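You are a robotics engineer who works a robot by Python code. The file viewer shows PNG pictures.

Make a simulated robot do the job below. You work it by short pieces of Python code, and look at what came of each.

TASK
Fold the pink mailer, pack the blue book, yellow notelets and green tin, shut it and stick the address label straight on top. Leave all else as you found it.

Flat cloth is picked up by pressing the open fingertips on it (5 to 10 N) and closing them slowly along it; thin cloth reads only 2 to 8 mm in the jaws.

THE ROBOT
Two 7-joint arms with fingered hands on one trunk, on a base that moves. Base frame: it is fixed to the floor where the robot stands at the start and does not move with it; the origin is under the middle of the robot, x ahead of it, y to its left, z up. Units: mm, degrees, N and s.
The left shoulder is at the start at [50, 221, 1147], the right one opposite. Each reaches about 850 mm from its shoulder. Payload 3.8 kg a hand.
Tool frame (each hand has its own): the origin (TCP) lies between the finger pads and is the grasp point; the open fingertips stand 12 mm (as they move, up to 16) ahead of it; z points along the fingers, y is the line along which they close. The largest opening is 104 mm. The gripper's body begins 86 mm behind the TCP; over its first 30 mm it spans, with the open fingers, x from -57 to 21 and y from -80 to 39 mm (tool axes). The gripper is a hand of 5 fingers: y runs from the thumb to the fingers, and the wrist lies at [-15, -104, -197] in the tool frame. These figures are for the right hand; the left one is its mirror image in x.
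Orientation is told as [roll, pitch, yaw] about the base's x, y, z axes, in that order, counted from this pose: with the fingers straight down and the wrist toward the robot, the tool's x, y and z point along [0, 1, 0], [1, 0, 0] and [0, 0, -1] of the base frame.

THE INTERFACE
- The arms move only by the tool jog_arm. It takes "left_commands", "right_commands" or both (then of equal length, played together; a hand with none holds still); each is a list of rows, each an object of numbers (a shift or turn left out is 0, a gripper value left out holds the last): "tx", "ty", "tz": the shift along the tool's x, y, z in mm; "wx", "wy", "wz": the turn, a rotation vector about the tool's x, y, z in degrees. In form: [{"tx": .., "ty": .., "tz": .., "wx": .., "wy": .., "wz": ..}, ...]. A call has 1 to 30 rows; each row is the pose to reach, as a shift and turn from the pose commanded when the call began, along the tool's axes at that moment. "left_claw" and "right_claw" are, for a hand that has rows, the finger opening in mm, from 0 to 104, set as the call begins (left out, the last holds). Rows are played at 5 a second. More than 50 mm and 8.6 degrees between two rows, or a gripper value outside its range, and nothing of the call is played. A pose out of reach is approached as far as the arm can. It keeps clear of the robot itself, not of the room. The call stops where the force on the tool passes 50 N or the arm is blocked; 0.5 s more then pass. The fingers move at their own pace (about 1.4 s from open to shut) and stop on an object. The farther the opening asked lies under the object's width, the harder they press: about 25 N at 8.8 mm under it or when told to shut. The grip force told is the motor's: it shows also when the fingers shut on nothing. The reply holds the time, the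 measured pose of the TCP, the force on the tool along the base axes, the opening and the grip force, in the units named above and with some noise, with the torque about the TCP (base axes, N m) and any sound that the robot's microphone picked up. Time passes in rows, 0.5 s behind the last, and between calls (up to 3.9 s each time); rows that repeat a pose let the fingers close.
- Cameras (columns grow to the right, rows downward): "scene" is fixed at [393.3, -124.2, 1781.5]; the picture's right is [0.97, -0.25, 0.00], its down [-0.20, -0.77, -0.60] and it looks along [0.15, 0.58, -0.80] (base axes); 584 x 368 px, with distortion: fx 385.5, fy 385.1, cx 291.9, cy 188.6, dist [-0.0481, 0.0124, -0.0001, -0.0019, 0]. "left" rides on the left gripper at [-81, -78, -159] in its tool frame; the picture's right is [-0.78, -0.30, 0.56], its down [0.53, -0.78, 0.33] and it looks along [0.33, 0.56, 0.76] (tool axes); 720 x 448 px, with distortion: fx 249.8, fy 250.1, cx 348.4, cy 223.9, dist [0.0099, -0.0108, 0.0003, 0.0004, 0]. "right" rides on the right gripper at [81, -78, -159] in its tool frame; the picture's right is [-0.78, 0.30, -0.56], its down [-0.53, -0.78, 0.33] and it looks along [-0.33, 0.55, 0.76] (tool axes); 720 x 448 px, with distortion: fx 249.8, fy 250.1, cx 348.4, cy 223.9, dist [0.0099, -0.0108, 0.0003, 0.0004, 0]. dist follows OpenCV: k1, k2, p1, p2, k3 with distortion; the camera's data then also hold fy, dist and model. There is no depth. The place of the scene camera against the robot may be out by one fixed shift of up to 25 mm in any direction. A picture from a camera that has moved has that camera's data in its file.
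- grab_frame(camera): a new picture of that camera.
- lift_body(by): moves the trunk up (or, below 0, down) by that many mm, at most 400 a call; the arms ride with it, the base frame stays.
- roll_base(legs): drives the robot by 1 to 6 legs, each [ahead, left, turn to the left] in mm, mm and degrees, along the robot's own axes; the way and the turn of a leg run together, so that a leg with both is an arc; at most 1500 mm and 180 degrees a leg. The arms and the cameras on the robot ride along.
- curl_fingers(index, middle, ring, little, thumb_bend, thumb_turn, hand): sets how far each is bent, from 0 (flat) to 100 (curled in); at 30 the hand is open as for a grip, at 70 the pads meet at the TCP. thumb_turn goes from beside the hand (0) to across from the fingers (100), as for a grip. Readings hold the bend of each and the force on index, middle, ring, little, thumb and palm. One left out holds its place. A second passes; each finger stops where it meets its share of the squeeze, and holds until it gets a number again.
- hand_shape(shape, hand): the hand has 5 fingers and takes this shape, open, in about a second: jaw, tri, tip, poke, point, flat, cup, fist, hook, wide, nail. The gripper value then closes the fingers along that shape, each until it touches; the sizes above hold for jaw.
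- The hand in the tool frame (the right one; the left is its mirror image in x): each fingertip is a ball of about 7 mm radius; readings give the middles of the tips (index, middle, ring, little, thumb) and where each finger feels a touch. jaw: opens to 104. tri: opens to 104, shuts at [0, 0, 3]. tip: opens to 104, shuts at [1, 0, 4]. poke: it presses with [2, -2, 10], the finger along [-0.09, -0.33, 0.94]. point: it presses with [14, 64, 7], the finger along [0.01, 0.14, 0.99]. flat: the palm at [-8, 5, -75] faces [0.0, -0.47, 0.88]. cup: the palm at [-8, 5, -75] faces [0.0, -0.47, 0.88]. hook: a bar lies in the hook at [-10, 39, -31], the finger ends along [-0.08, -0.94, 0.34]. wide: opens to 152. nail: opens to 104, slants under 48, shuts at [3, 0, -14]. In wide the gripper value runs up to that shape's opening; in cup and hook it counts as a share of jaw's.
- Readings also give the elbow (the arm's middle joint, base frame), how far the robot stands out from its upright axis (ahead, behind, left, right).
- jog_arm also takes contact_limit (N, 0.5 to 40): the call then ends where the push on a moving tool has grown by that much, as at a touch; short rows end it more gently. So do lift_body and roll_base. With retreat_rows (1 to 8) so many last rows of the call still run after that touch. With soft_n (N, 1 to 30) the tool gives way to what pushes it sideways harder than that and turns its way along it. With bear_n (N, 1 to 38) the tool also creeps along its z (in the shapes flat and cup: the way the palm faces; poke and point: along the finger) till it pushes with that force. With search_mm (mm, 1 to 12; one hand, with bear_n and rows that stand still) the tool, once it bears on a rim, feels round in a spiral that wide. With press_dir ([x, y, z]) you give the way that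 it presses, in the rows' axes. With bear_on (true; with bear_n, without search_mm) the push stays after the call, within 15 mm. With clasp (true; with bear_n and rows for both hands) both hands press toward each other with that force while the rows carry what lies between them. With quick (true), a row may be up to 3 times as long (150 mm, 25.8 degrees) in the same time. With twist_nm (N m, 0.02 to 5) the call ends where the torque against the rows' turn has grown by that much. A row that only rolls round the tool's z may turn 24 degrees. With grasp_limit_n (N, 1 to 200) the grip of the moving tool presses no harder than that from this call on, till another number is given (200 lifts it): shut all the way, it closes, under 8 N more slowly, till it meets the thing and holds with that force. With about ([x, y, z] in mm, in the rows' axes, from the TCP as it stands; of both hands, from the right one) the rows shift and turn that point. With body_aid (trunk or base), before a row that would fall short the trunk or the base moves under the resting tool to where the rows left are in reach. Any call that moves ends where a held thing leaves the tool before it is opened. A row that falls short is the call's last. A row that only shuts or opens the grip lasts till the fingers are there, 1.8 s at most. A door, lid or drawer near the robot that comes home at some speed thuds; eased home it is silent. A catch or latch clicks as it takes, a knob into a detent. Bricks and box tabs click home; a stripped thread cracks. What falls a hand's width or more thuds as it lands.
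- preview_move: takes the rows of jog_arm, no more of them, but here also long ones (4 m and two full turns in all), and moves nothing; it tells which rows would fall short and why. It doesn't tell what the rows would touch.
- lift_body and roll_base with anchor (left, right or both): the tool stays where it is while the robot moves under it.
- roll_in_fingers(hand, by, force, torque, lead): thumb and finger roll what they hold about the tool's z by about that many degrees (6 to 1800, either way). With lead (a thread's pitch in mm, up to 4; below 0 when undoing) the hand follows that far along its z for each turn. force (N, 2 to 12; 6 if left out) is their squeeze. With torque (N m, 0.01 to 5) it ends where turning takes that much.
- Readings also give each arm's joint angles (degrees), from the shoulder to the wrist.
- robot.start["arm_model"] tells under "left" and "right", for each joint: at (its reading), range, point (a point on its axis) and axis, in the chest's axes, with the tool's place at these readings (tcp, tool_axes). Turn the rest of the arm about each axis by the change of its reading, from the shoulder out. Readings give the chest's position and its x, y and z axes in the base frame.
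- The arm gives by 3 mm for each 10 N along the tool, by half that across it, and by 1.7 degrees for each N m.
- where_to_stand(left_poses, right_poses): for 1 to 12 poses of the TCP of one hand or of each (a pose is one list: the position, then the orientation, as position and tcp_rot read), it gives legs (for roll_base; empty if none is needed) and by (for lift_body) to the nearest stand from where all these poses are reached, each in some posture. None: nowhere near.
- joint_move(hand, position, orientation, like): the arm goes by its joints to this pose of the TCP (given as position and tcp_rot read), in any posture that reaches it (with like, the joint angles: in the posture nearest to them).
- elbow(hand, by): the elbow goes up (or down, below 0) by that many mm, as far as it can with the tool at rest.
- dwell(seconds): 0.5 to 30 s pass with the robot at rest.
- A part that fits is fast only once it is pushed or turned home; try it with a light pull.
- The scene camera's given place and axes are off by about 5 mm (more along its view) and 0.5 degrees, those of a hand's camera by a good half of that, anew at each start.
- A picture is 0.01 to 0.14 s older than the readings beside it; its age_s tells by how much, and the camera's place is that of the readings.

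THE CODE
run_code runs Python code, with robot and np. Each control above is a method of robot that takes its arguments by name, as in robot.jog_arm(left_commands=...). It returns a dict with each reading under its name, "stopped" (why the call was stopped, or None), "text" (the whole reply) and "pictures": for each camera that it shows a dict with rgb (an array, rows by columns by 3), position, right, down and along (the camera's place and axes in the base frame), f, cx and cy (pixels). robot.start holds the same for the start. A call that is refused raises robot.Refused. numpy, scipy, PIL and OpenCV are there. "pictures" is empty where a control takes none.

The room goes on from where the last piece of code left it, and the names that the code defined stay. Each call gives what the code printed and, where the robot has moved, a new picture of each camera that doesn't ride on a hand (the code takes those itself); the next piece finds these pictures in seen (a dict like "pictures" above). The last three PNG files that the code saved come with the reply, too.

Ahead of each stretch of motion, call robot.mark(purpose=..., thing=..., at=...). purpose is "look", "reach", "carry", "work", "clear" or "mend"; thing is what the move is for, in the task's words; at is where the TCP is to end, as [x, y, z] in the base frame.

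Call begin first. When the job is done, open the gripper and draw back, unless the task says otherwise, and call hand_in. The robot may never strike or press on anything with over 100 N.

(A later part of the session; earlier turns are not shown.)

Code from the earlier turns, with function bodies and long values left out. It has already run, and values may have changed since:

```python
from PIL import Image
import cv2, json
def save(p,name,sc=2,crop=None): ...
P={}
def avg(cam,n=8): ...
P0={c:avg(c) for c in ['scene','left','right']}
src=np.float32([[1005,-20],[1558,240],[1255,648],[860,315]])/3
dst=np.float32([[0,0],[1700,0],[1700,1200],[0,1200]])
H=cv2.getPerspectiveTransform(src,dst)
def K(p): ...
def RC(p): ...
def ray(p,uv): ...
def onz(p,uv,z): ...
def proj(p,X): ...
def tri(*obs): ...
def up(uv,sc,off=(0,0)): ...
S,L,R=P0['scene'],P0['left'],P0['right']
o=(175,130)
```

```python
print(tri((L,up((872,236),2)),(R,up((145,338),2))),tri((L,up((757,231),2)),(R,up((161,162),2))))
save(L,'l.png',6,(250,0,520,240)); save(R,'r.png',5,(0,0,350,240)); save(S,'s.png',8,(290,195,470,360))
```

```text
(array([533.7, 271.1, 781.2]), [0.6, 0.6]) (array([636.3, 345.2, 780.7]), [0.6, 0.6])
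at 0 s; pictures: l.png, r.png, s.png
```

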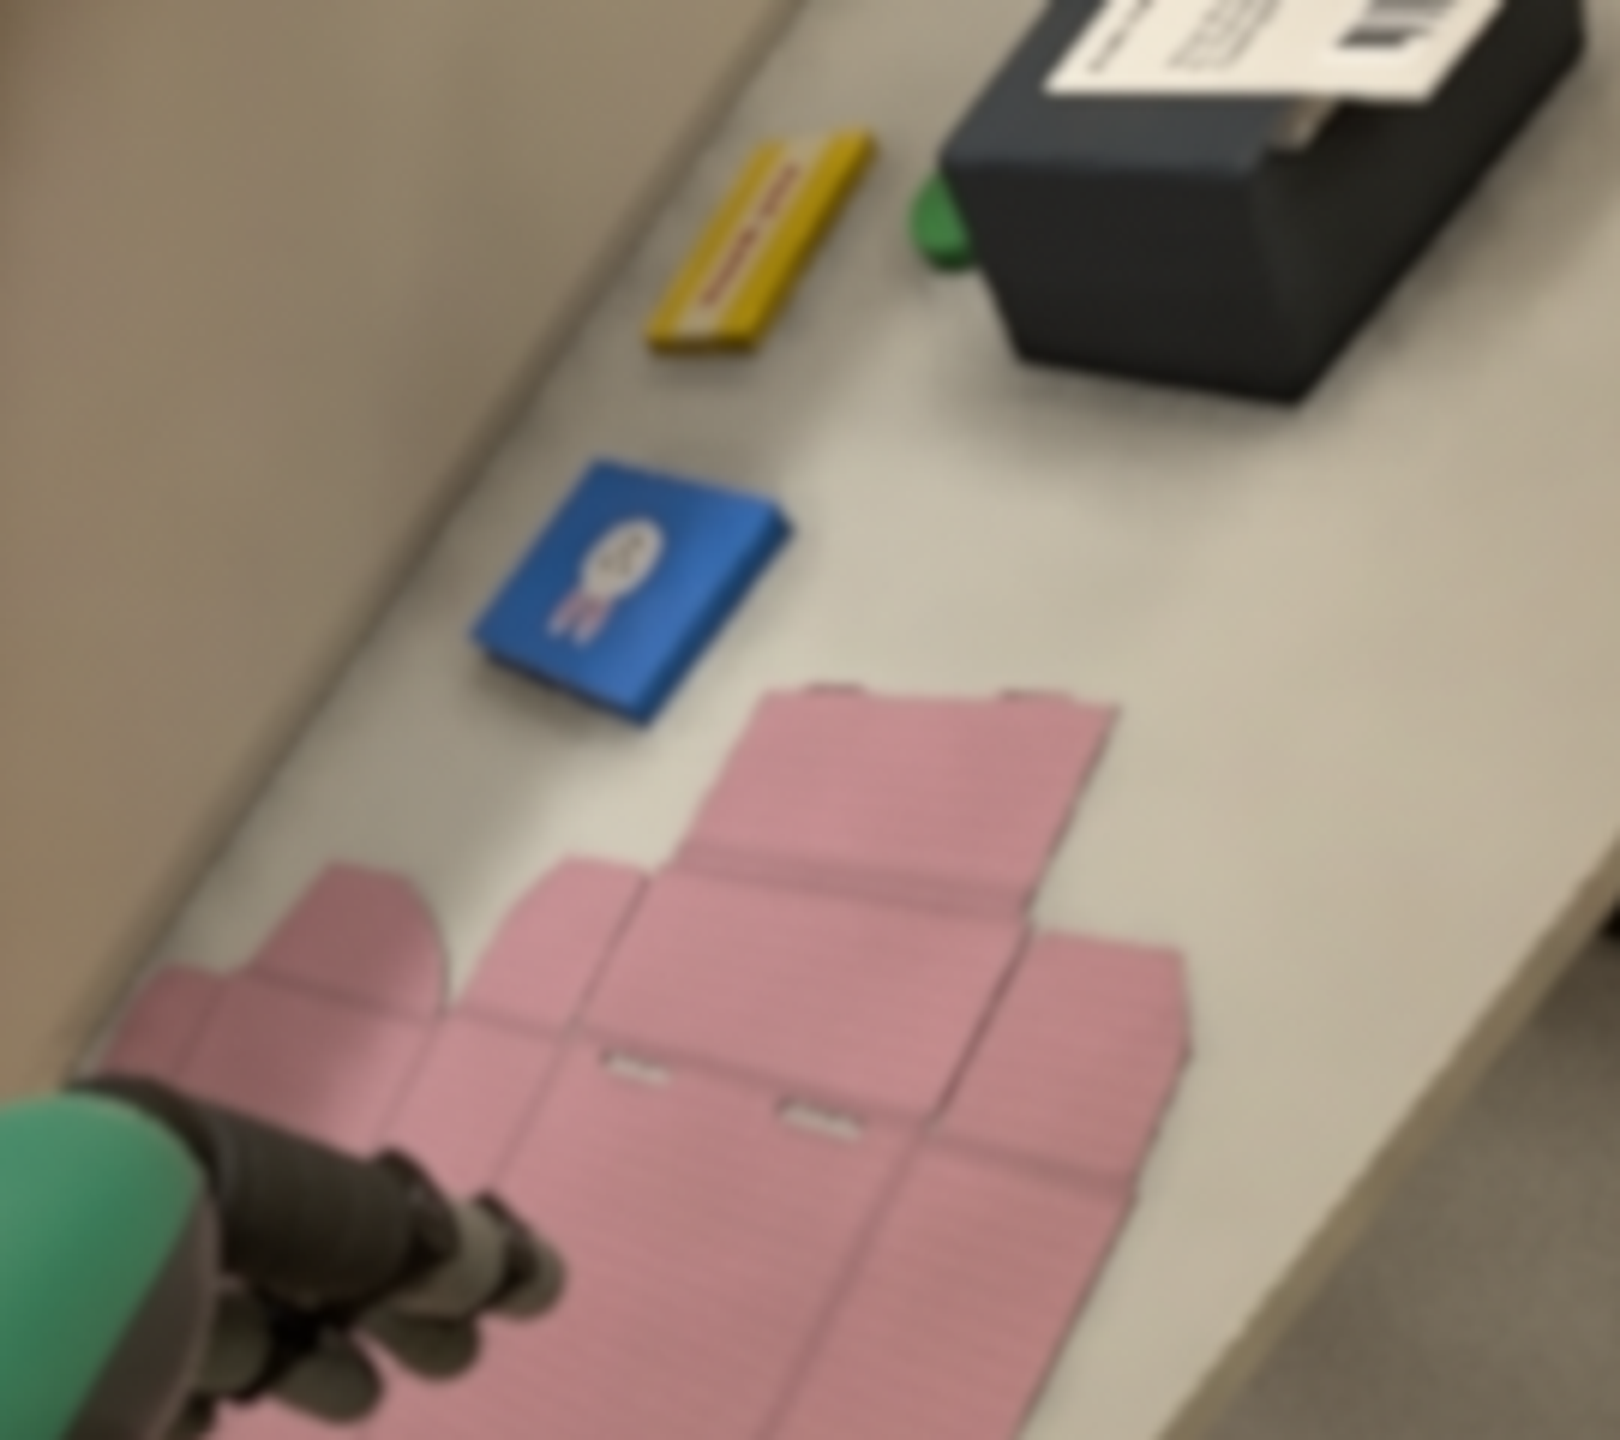

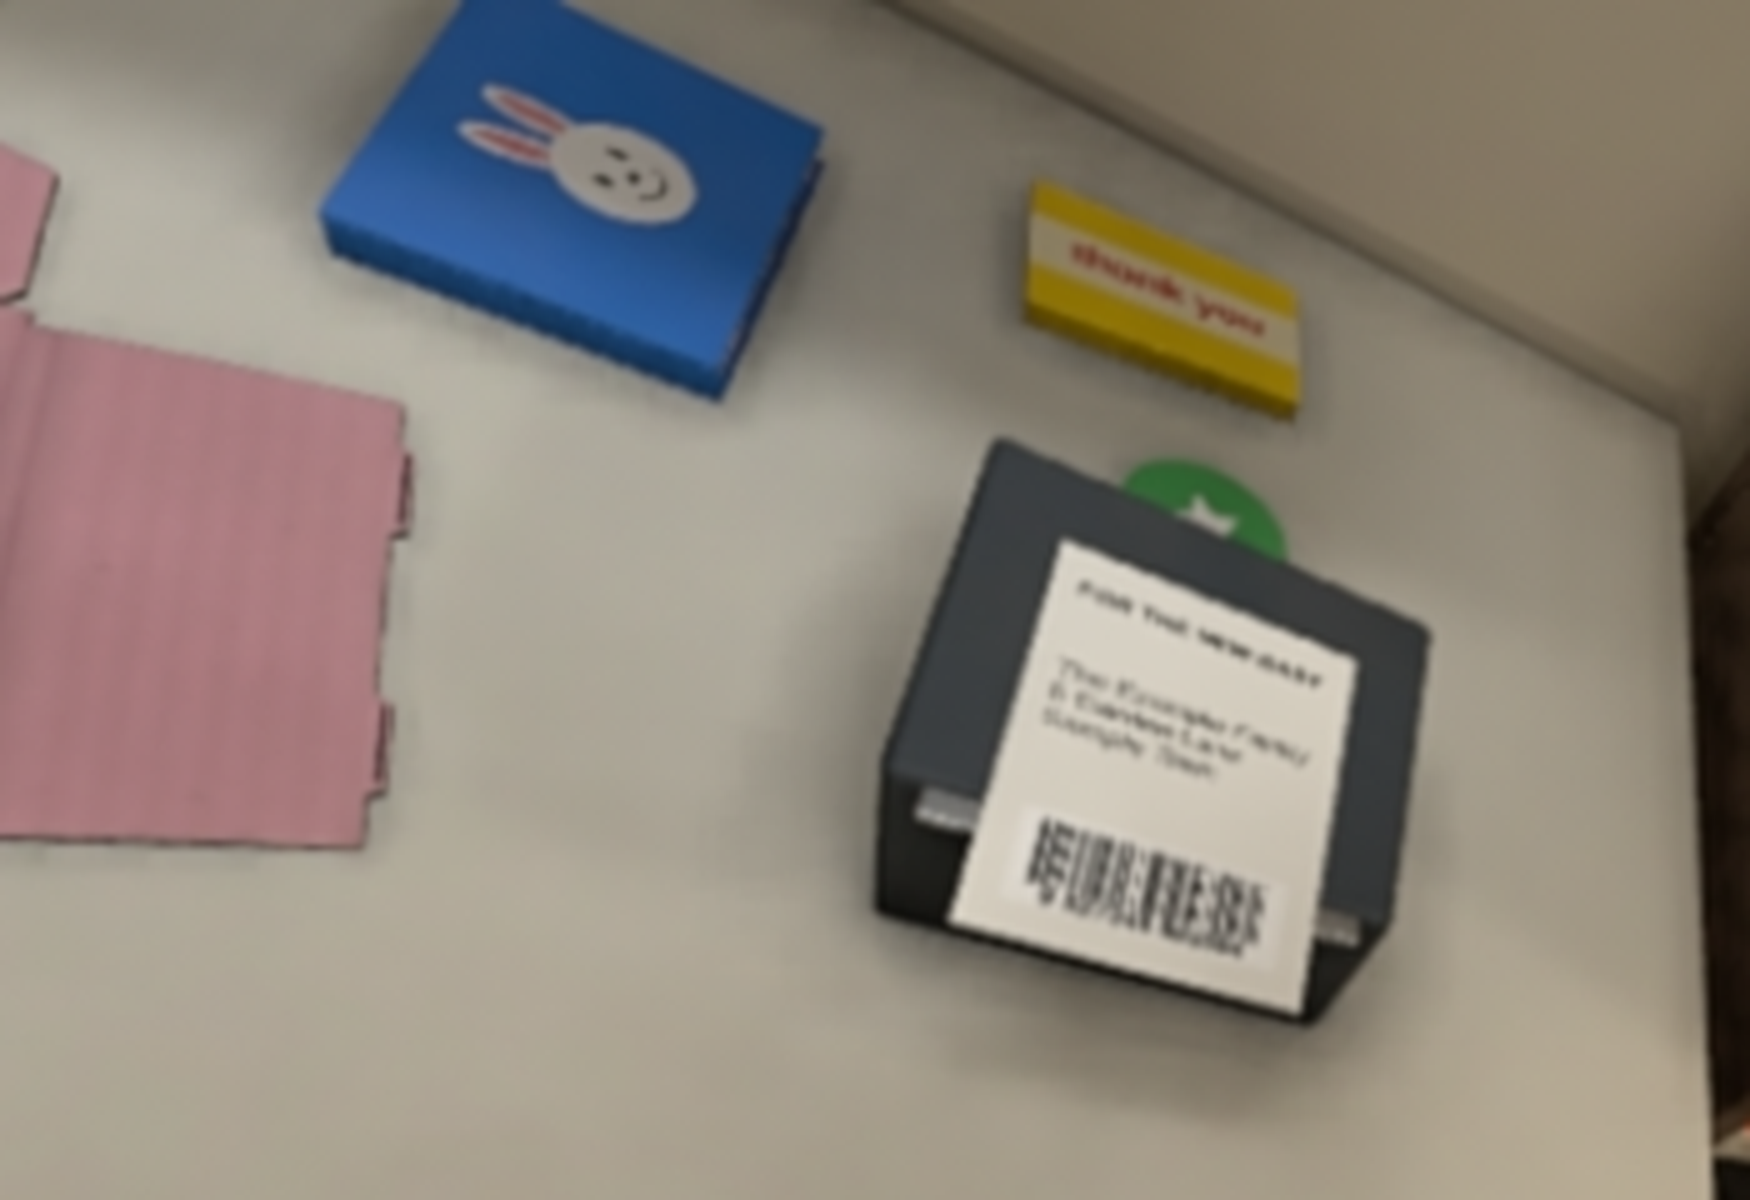

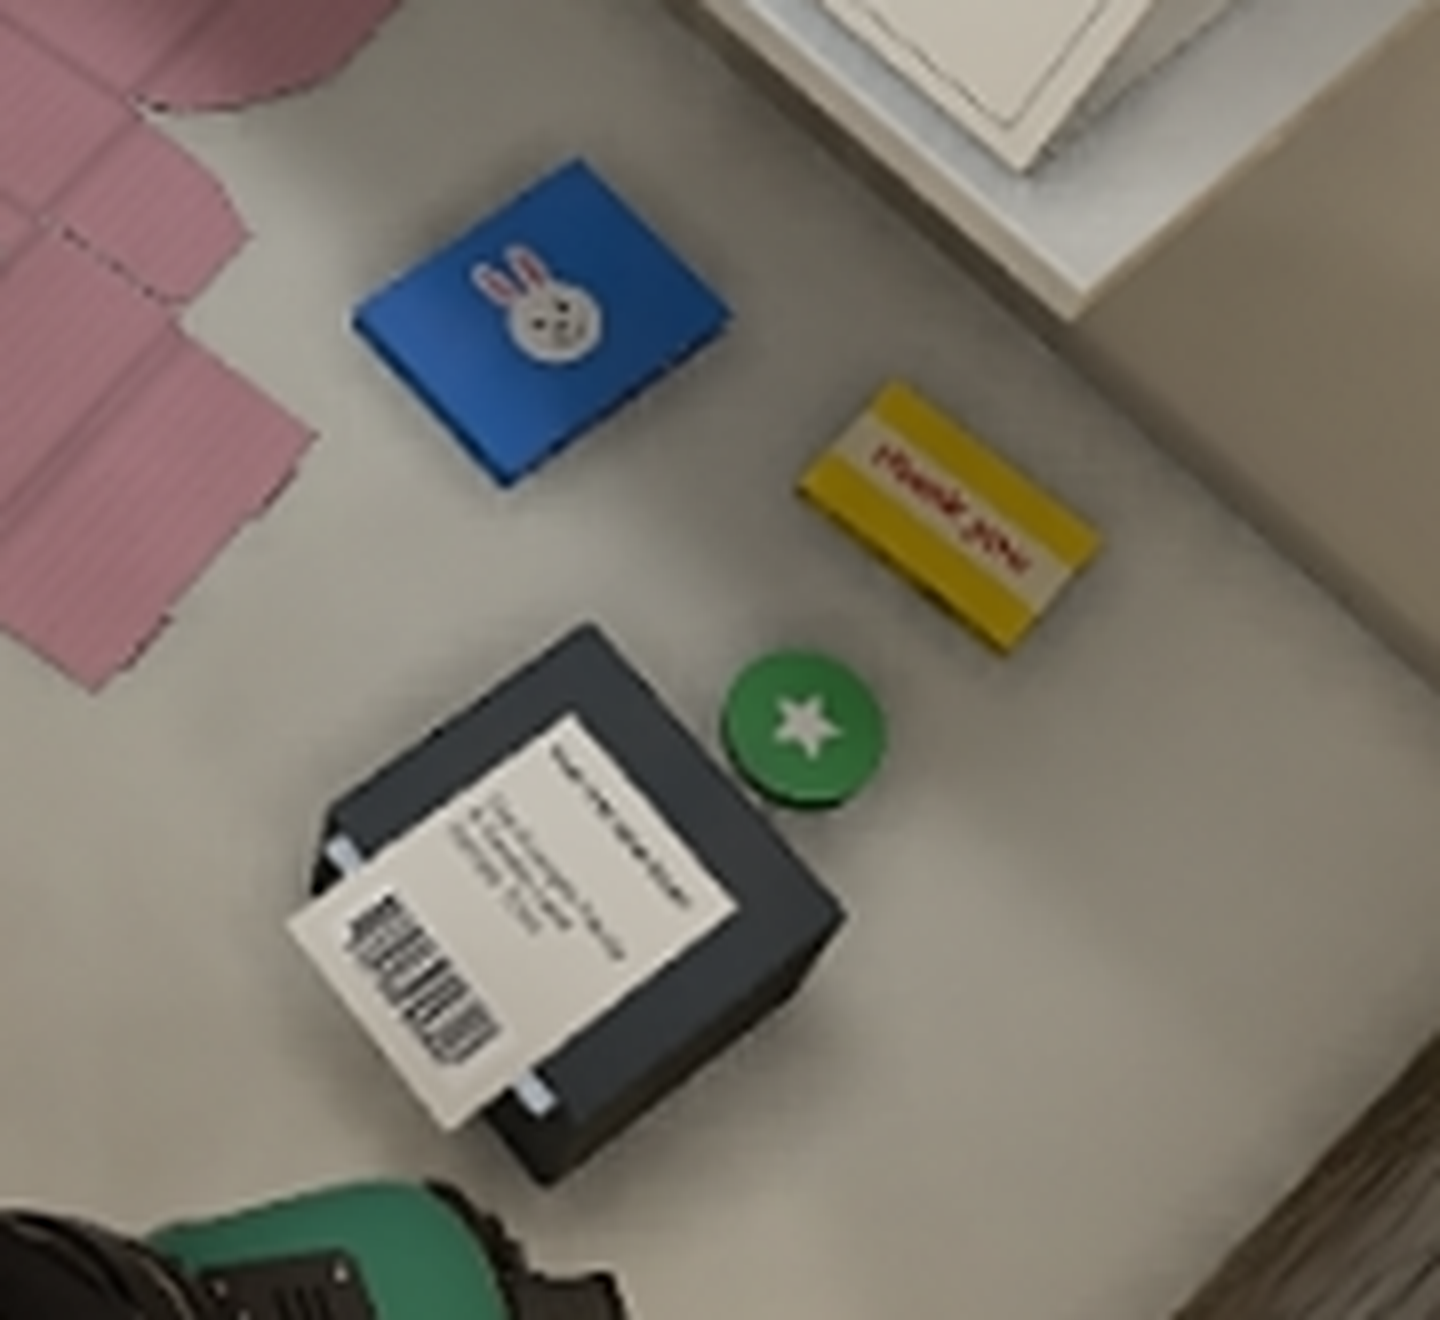

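```python
from scipy.optimize import least_squares
from scipy.spatial.transform import Rotation as Rot, Slerp
s1=lambda u,v:up((u,v),8,(175,130)); s2=lambda u,v:up((u,v),8,(290,195)); l1=lambda u,v:up((u,v),6,(250,0)); r1=lambda u,v:up((u,v),5)
pts={
'iw_f':dict(S=s2(95,692),L=l1(1120,705),R=r1(364,846),flat=1),
'iw_b':dict(S=s2(317,435),L=l1(765,690),R=r1(404,405),flat=1),
'ear_b':dict(S=s2(249,237),L=l1(568,856),R=r1(58,176),flat=1),
'slot1':dict(S=s1(765,928),L=l1(822,1118),flat=1),
'slot2':dict(S=s1(895,793),L=l1(636,1068),flat=1),
'c1':dict(S=s1(713,1005),L=l1(926,1130),flat=1),
'c2':dict(S=s1(966,740),L=l1(570,1030),flat=1),
'dust':dict(S=s1(1325,515),L=l1(332,860),flat=1),
'earf':dict(S=s1(764,1200),L=l1(1183,951),flat=1),
'lab1':dict(S=s2(287,922),L=l1(1428,100),R=r1(949,920)),
'lab2':dict(S=s2(571,714),L=l1(1043,92),R=r1(1061,540)),
'lab3':dict(S=s2(739,907),R=r1(1357,660)),
'lab4':dict(S=s2(449,1130),R=r1(1302,1015)),
'pr1':dict(S=s2(590,622),L=l1(940,158),R=r1(998,437)),
'pr2':dict(S=s2(848,915),R=r1(1432,630)),
'bk1':dict(S=s2(351,317),L=l1(640,712),R=r1(320,212)),
'bk2':dict(S=s2(729,315),L=l1(597,459),R=r1(823,130)),
'bk3':dict(S=s2(579,158),L=l1(471,636)),
'bk4':dict(S=s2(507,474),L=l1(775,503),R=r1(722,372)),
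'y1':dict(S=s2(895,378),L=l1(646,338),R=r1(1036,180)),
'y2':dict(S=s2(1103,540),L=l1(765,143),R=r1(1300,288)),
'y3':dict(S=s2(797,483),L=l1(752,335),R=r1(1024,305)),
'y4':dict(S=s2(1005,648),L=l1(865,127),R=r1(1297,402)),
'star':dict(S=s2(806,726),R=r1(1203,522)),
'tc':dict(S=up((1476,903),3),R=r1(1680,425),flat=2),
}
def adj(p,d):
    q=dict(p); q['position']=np.array(p['position'])+d[:3]; M=RC(p)@Rot.from_rotvec(np.radians(d[3:6])).as_matrix().T
    q['right'],q['down'],q['along']=M; return q
C={'S':S,'L':L,'R':R}; names=list(pts)
X0=np.array([tri(*[(C[c],pts[n][c]) for c in 'SLR' if c in pts[n]])[0] for n in names])
def res(x):
    cs={c:adj(C[c],x[6*i:6*i+6]) for i,c in enumerate('SLR')}; X=x[19:].reshape(-1,3); r=[]
    for n,Xi in zip(names,X):
        for c in 'SLR':
            if c in pts[n]: r+=list((proj(cs[c],Xi)[0]-pts[n][c])/0.4)
        if pts[n].get('flat'): r.append((Xi[2]-x[18]+(2 if pts[n]['flat']==2 else 0))/0.5)
    r+=list(x[0:3]/14)+list(x[3:6]/.4)+list(x[6:9]/2)+list(x[9:12]/.25)+list(x[12:15]/2)+list(x[15:18]/.25)
    return r
sol=least_squares(res,np.r_[np.zeros(18),782,X0.ravel()],loss='soft_l1'); x=sol.x
print(x[:18].reshape(3,6).round(2),x[18],np.std(sol.fun))
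for n,Xi in zip(names,x[19:].reshape(-1,3)): print(n,Xi.round(1))
dS=x[:6].copy(); S2,L2,R2=[adj(C[c],x[6*i:6*i+6]) for i,c in enumerate('SLR')]
def ortho(p,z,xr,yr,sc=2,grid=50,Rz=np.eye(2),O=(0,0)):
    xs=np.arange(xr[1],xr[0],-1/sc); ys=np.arange(yr[1],yr[0],-1/sc)
    Xg,Yg=np.meshgrid(xs,ys,indexing='ij'); XY=np.stack([Xg.ravel(),Yg.ravel()],1)@Rz.T+O
    uv=proj(p,np.c_[XY,np.full(Xg.size,z)]).astype(np.float32).reshape(*Xg.shape,2)
    im=cv2.remap(p['rgb'],uv[...,0],uv[...,1],cv2.INTER_CUBIC)
    if grid:
        ov=im.copy()
        for gx in np.arange(np.ceil(xr[0]/grid)*grid,xr[1],grid):
            v=int(round((xr[1]-gx)*sc)); cv2.line(ov,(0,v),(im.shape[1],v),(0,255,255),1); cv2.putText(im,str(int(gx)),(2,v-2),0,.5,(255,255,0),1);cv2.putText(ov,str(int(gx)),(2,v-2),0,.5,(255,255,0),1)
        for gy in np.arange(np.ceil(yr[0]/grid)*grid,yr[1],grid):
            u=int(round((yr[1]-gy)*sc)); cv2.line(ov,(u,0),(u,im.shape[0]),(0,255,255),1); cv2.putText(im,str(int(gy)),(u+2,14),0,.5,(255,255,0),1);cv2.putText(ov,str(int(gy)),(u+2,14),0,.5,(255,255,0),1)
        im=cv2.addWeighted(im,.7,ov,.3,0)
    return im
Image.fromarray(ortho(S2,x[18],(100,1100),(-250,950),1.4)).save('o.png')
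Image.fromarray(ortho(L2,x[18],(100,1100),(-250,950),1.4)).save('o2.png')
```

```text
[[ -4.44  -6.18 -10.01  -0.3   -0.54  -0.1 ]
 [  1.01   1.06  -1.34   0.     0.     0.15]
 [ -0.89  -0.9    1.66   0.17   0.14   0.03]] 781.3909005158212 0.721901113006555
iw_f [532.7 272.4 781.6]
iw_b [636.4 347.4 781.4]
ear_b [636.9 433.7 781.2]
slot1 [474.1 400.3 781.4]
slot2 [534.  444.2 781.4]
c1 [449.7 376.6 781.3]
c2 [566.  459.7 781.5]
dust [731.3 525.2 781.4]
earf [450.7 298.9 781.3]
lab1 [557.6 157.1 854.5]
lab2 [665.6 198.6 855.1]
lab3 [692.8 126.  856. ]
lab4 [584.5  84.4 855.7]
pr1 [682.7 226.3 853.1]
pr2 [725.3 115.6 852.1]
bk1 [662.1 387.3 791.3]
bk2 [796.4 351.7 792.6]
bk3 [766.5 429.  792.1]
bk4 [695.5 309.5 791.8]
y1 [845.8 311.6 788.8]
y2 [890.4 233.3 790.5]
y3 [793.6 282.1 788.7]
y4 [838.9 205.7 791.1]
star [760.9 198.2 791. ]
tc [1015.2   89.2  779.3]
at 0 s; pictures: o.png, o2.png
```

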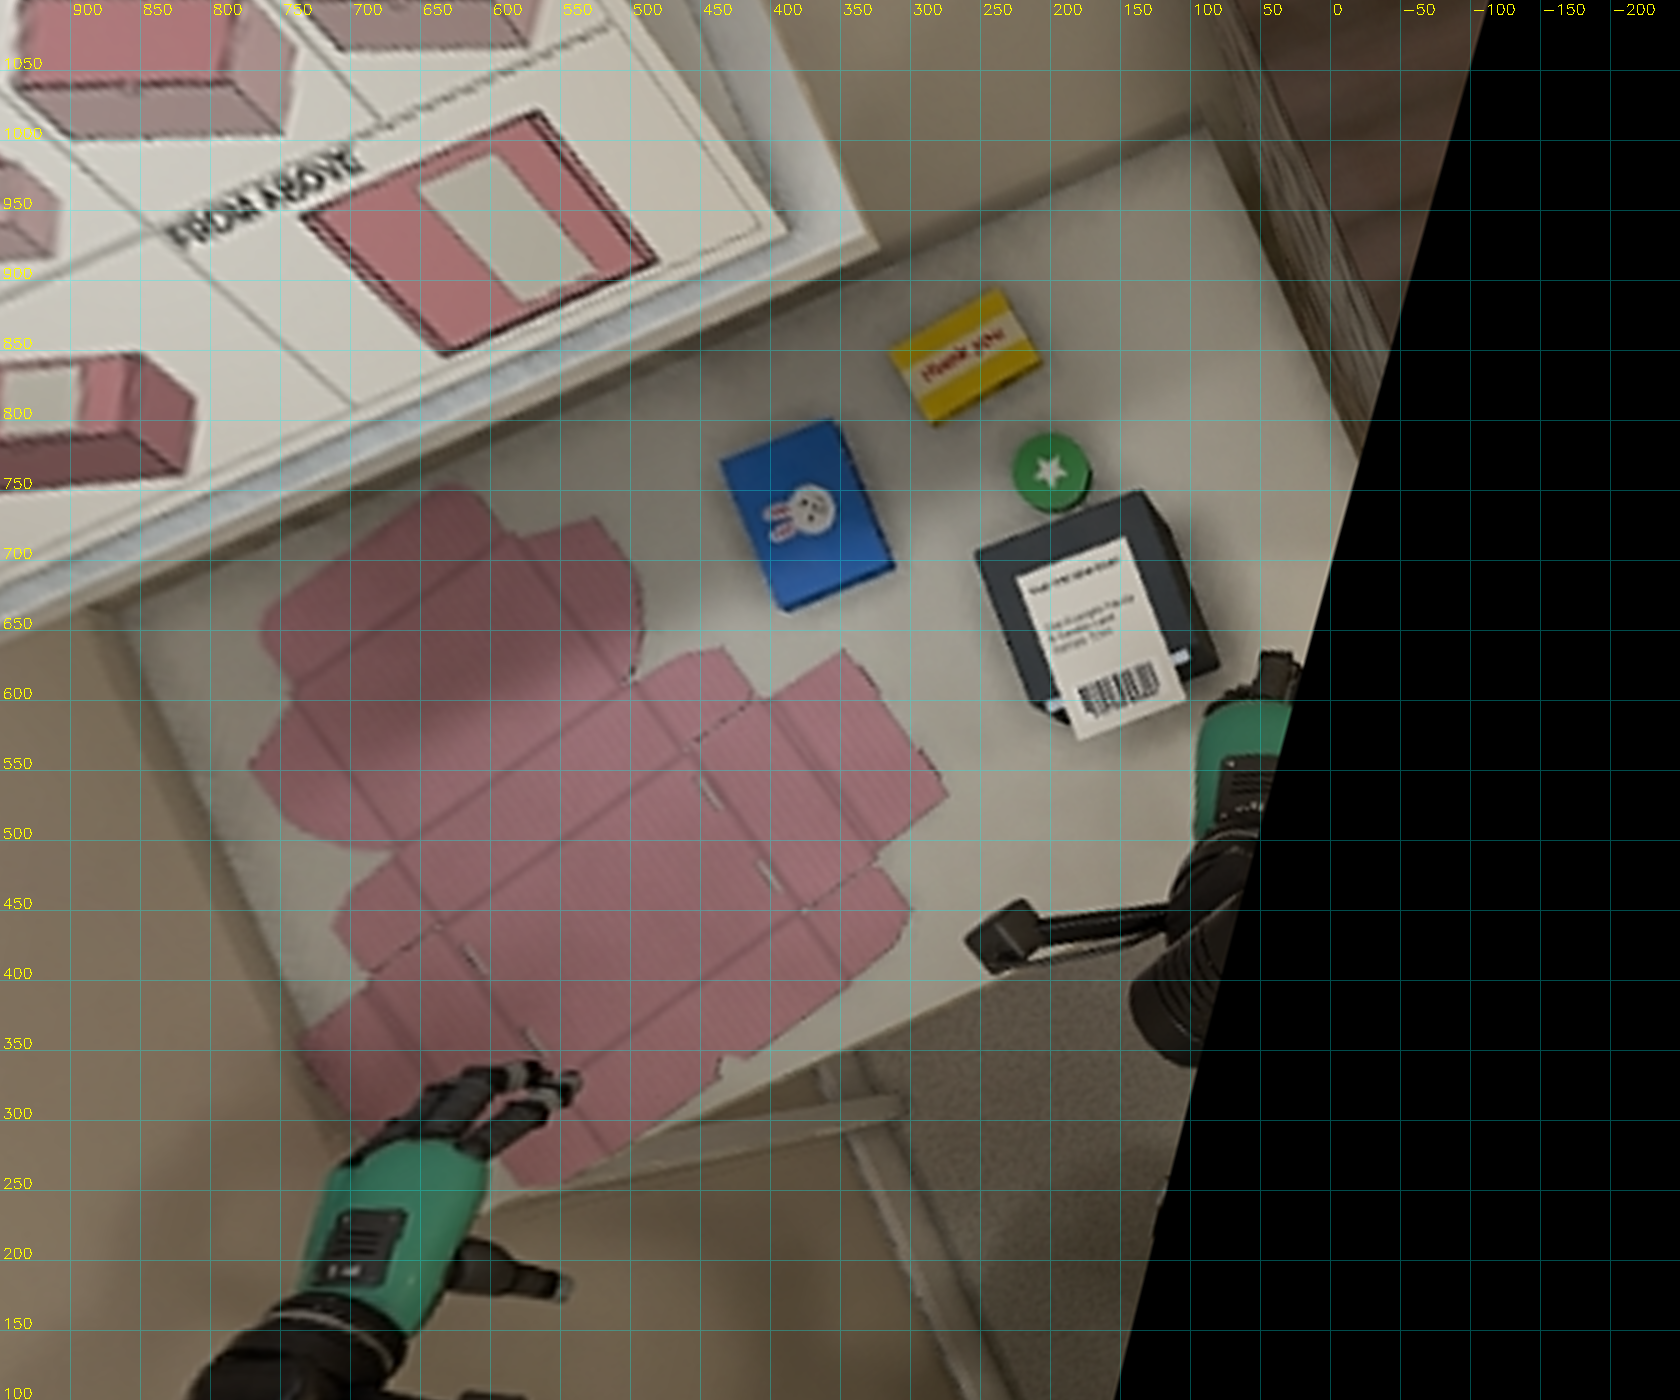

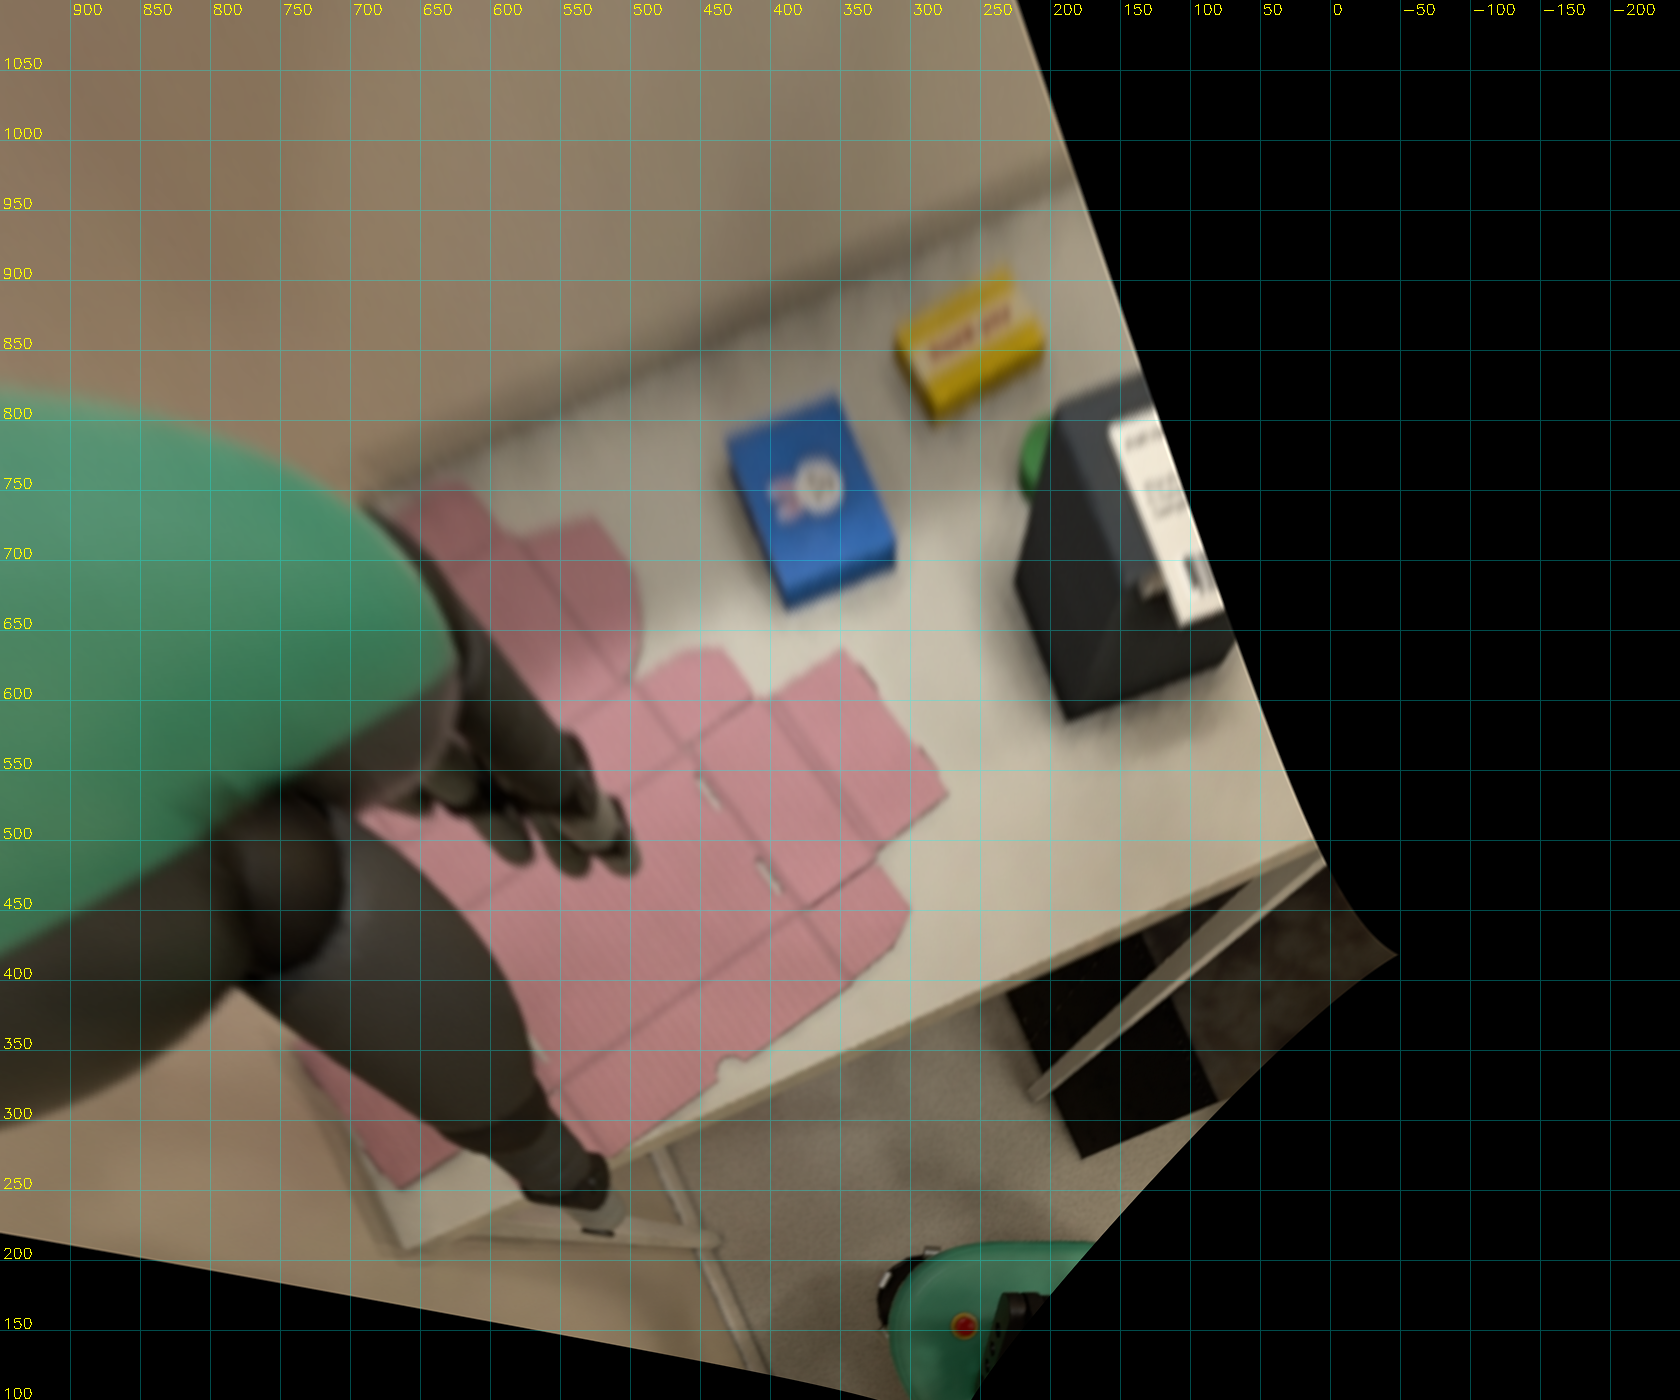

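```python
def R2d(a): a=np.radians(a); return np.array([[np.cos(a),-np.sin(a)],[np.sin(a),np.cos(a)]])
aB=35.6
OB=np.array([(449.7+566)/2,(376.6+459.7)/2])+R2d(aB)@[0,110.5]
print(OB)
Image.fromarray(ortho(S2,781.4,(-160,370),(-280,280),3,20,R2d(aB),OB)).save('o.png')
Image.fromarray(ortho(L2,781.4,(-160,370),(-280,280),3,20,R2d(aB),OB)).save('o2.png')
print('shelf',tri((S2,up((826,310),3)),(L2,up((141,223),2))))
print('sheet', tri((S2,up((860,315),3)),(L2,up((155,171),2))))
print('shelf?',tri((S2,up((1273,690),3)),(L2,up((141,223),2))))
save(S,'s.png',6,(260,60,500,250))
```

```text
[443.5254118 507.9976341]
shelf (array([ 544.6,  606.8, 1128.1]), [1.9, 1.9])
sheet (array([ 569.1,  588.1, 1133.6]), [2.2, 2.2])
shelf? (array([ 608.6,  364.3, 1120.4]), [232.5, 232.5])
at 0 s; pictures: o.png, o2.png, s.png
```

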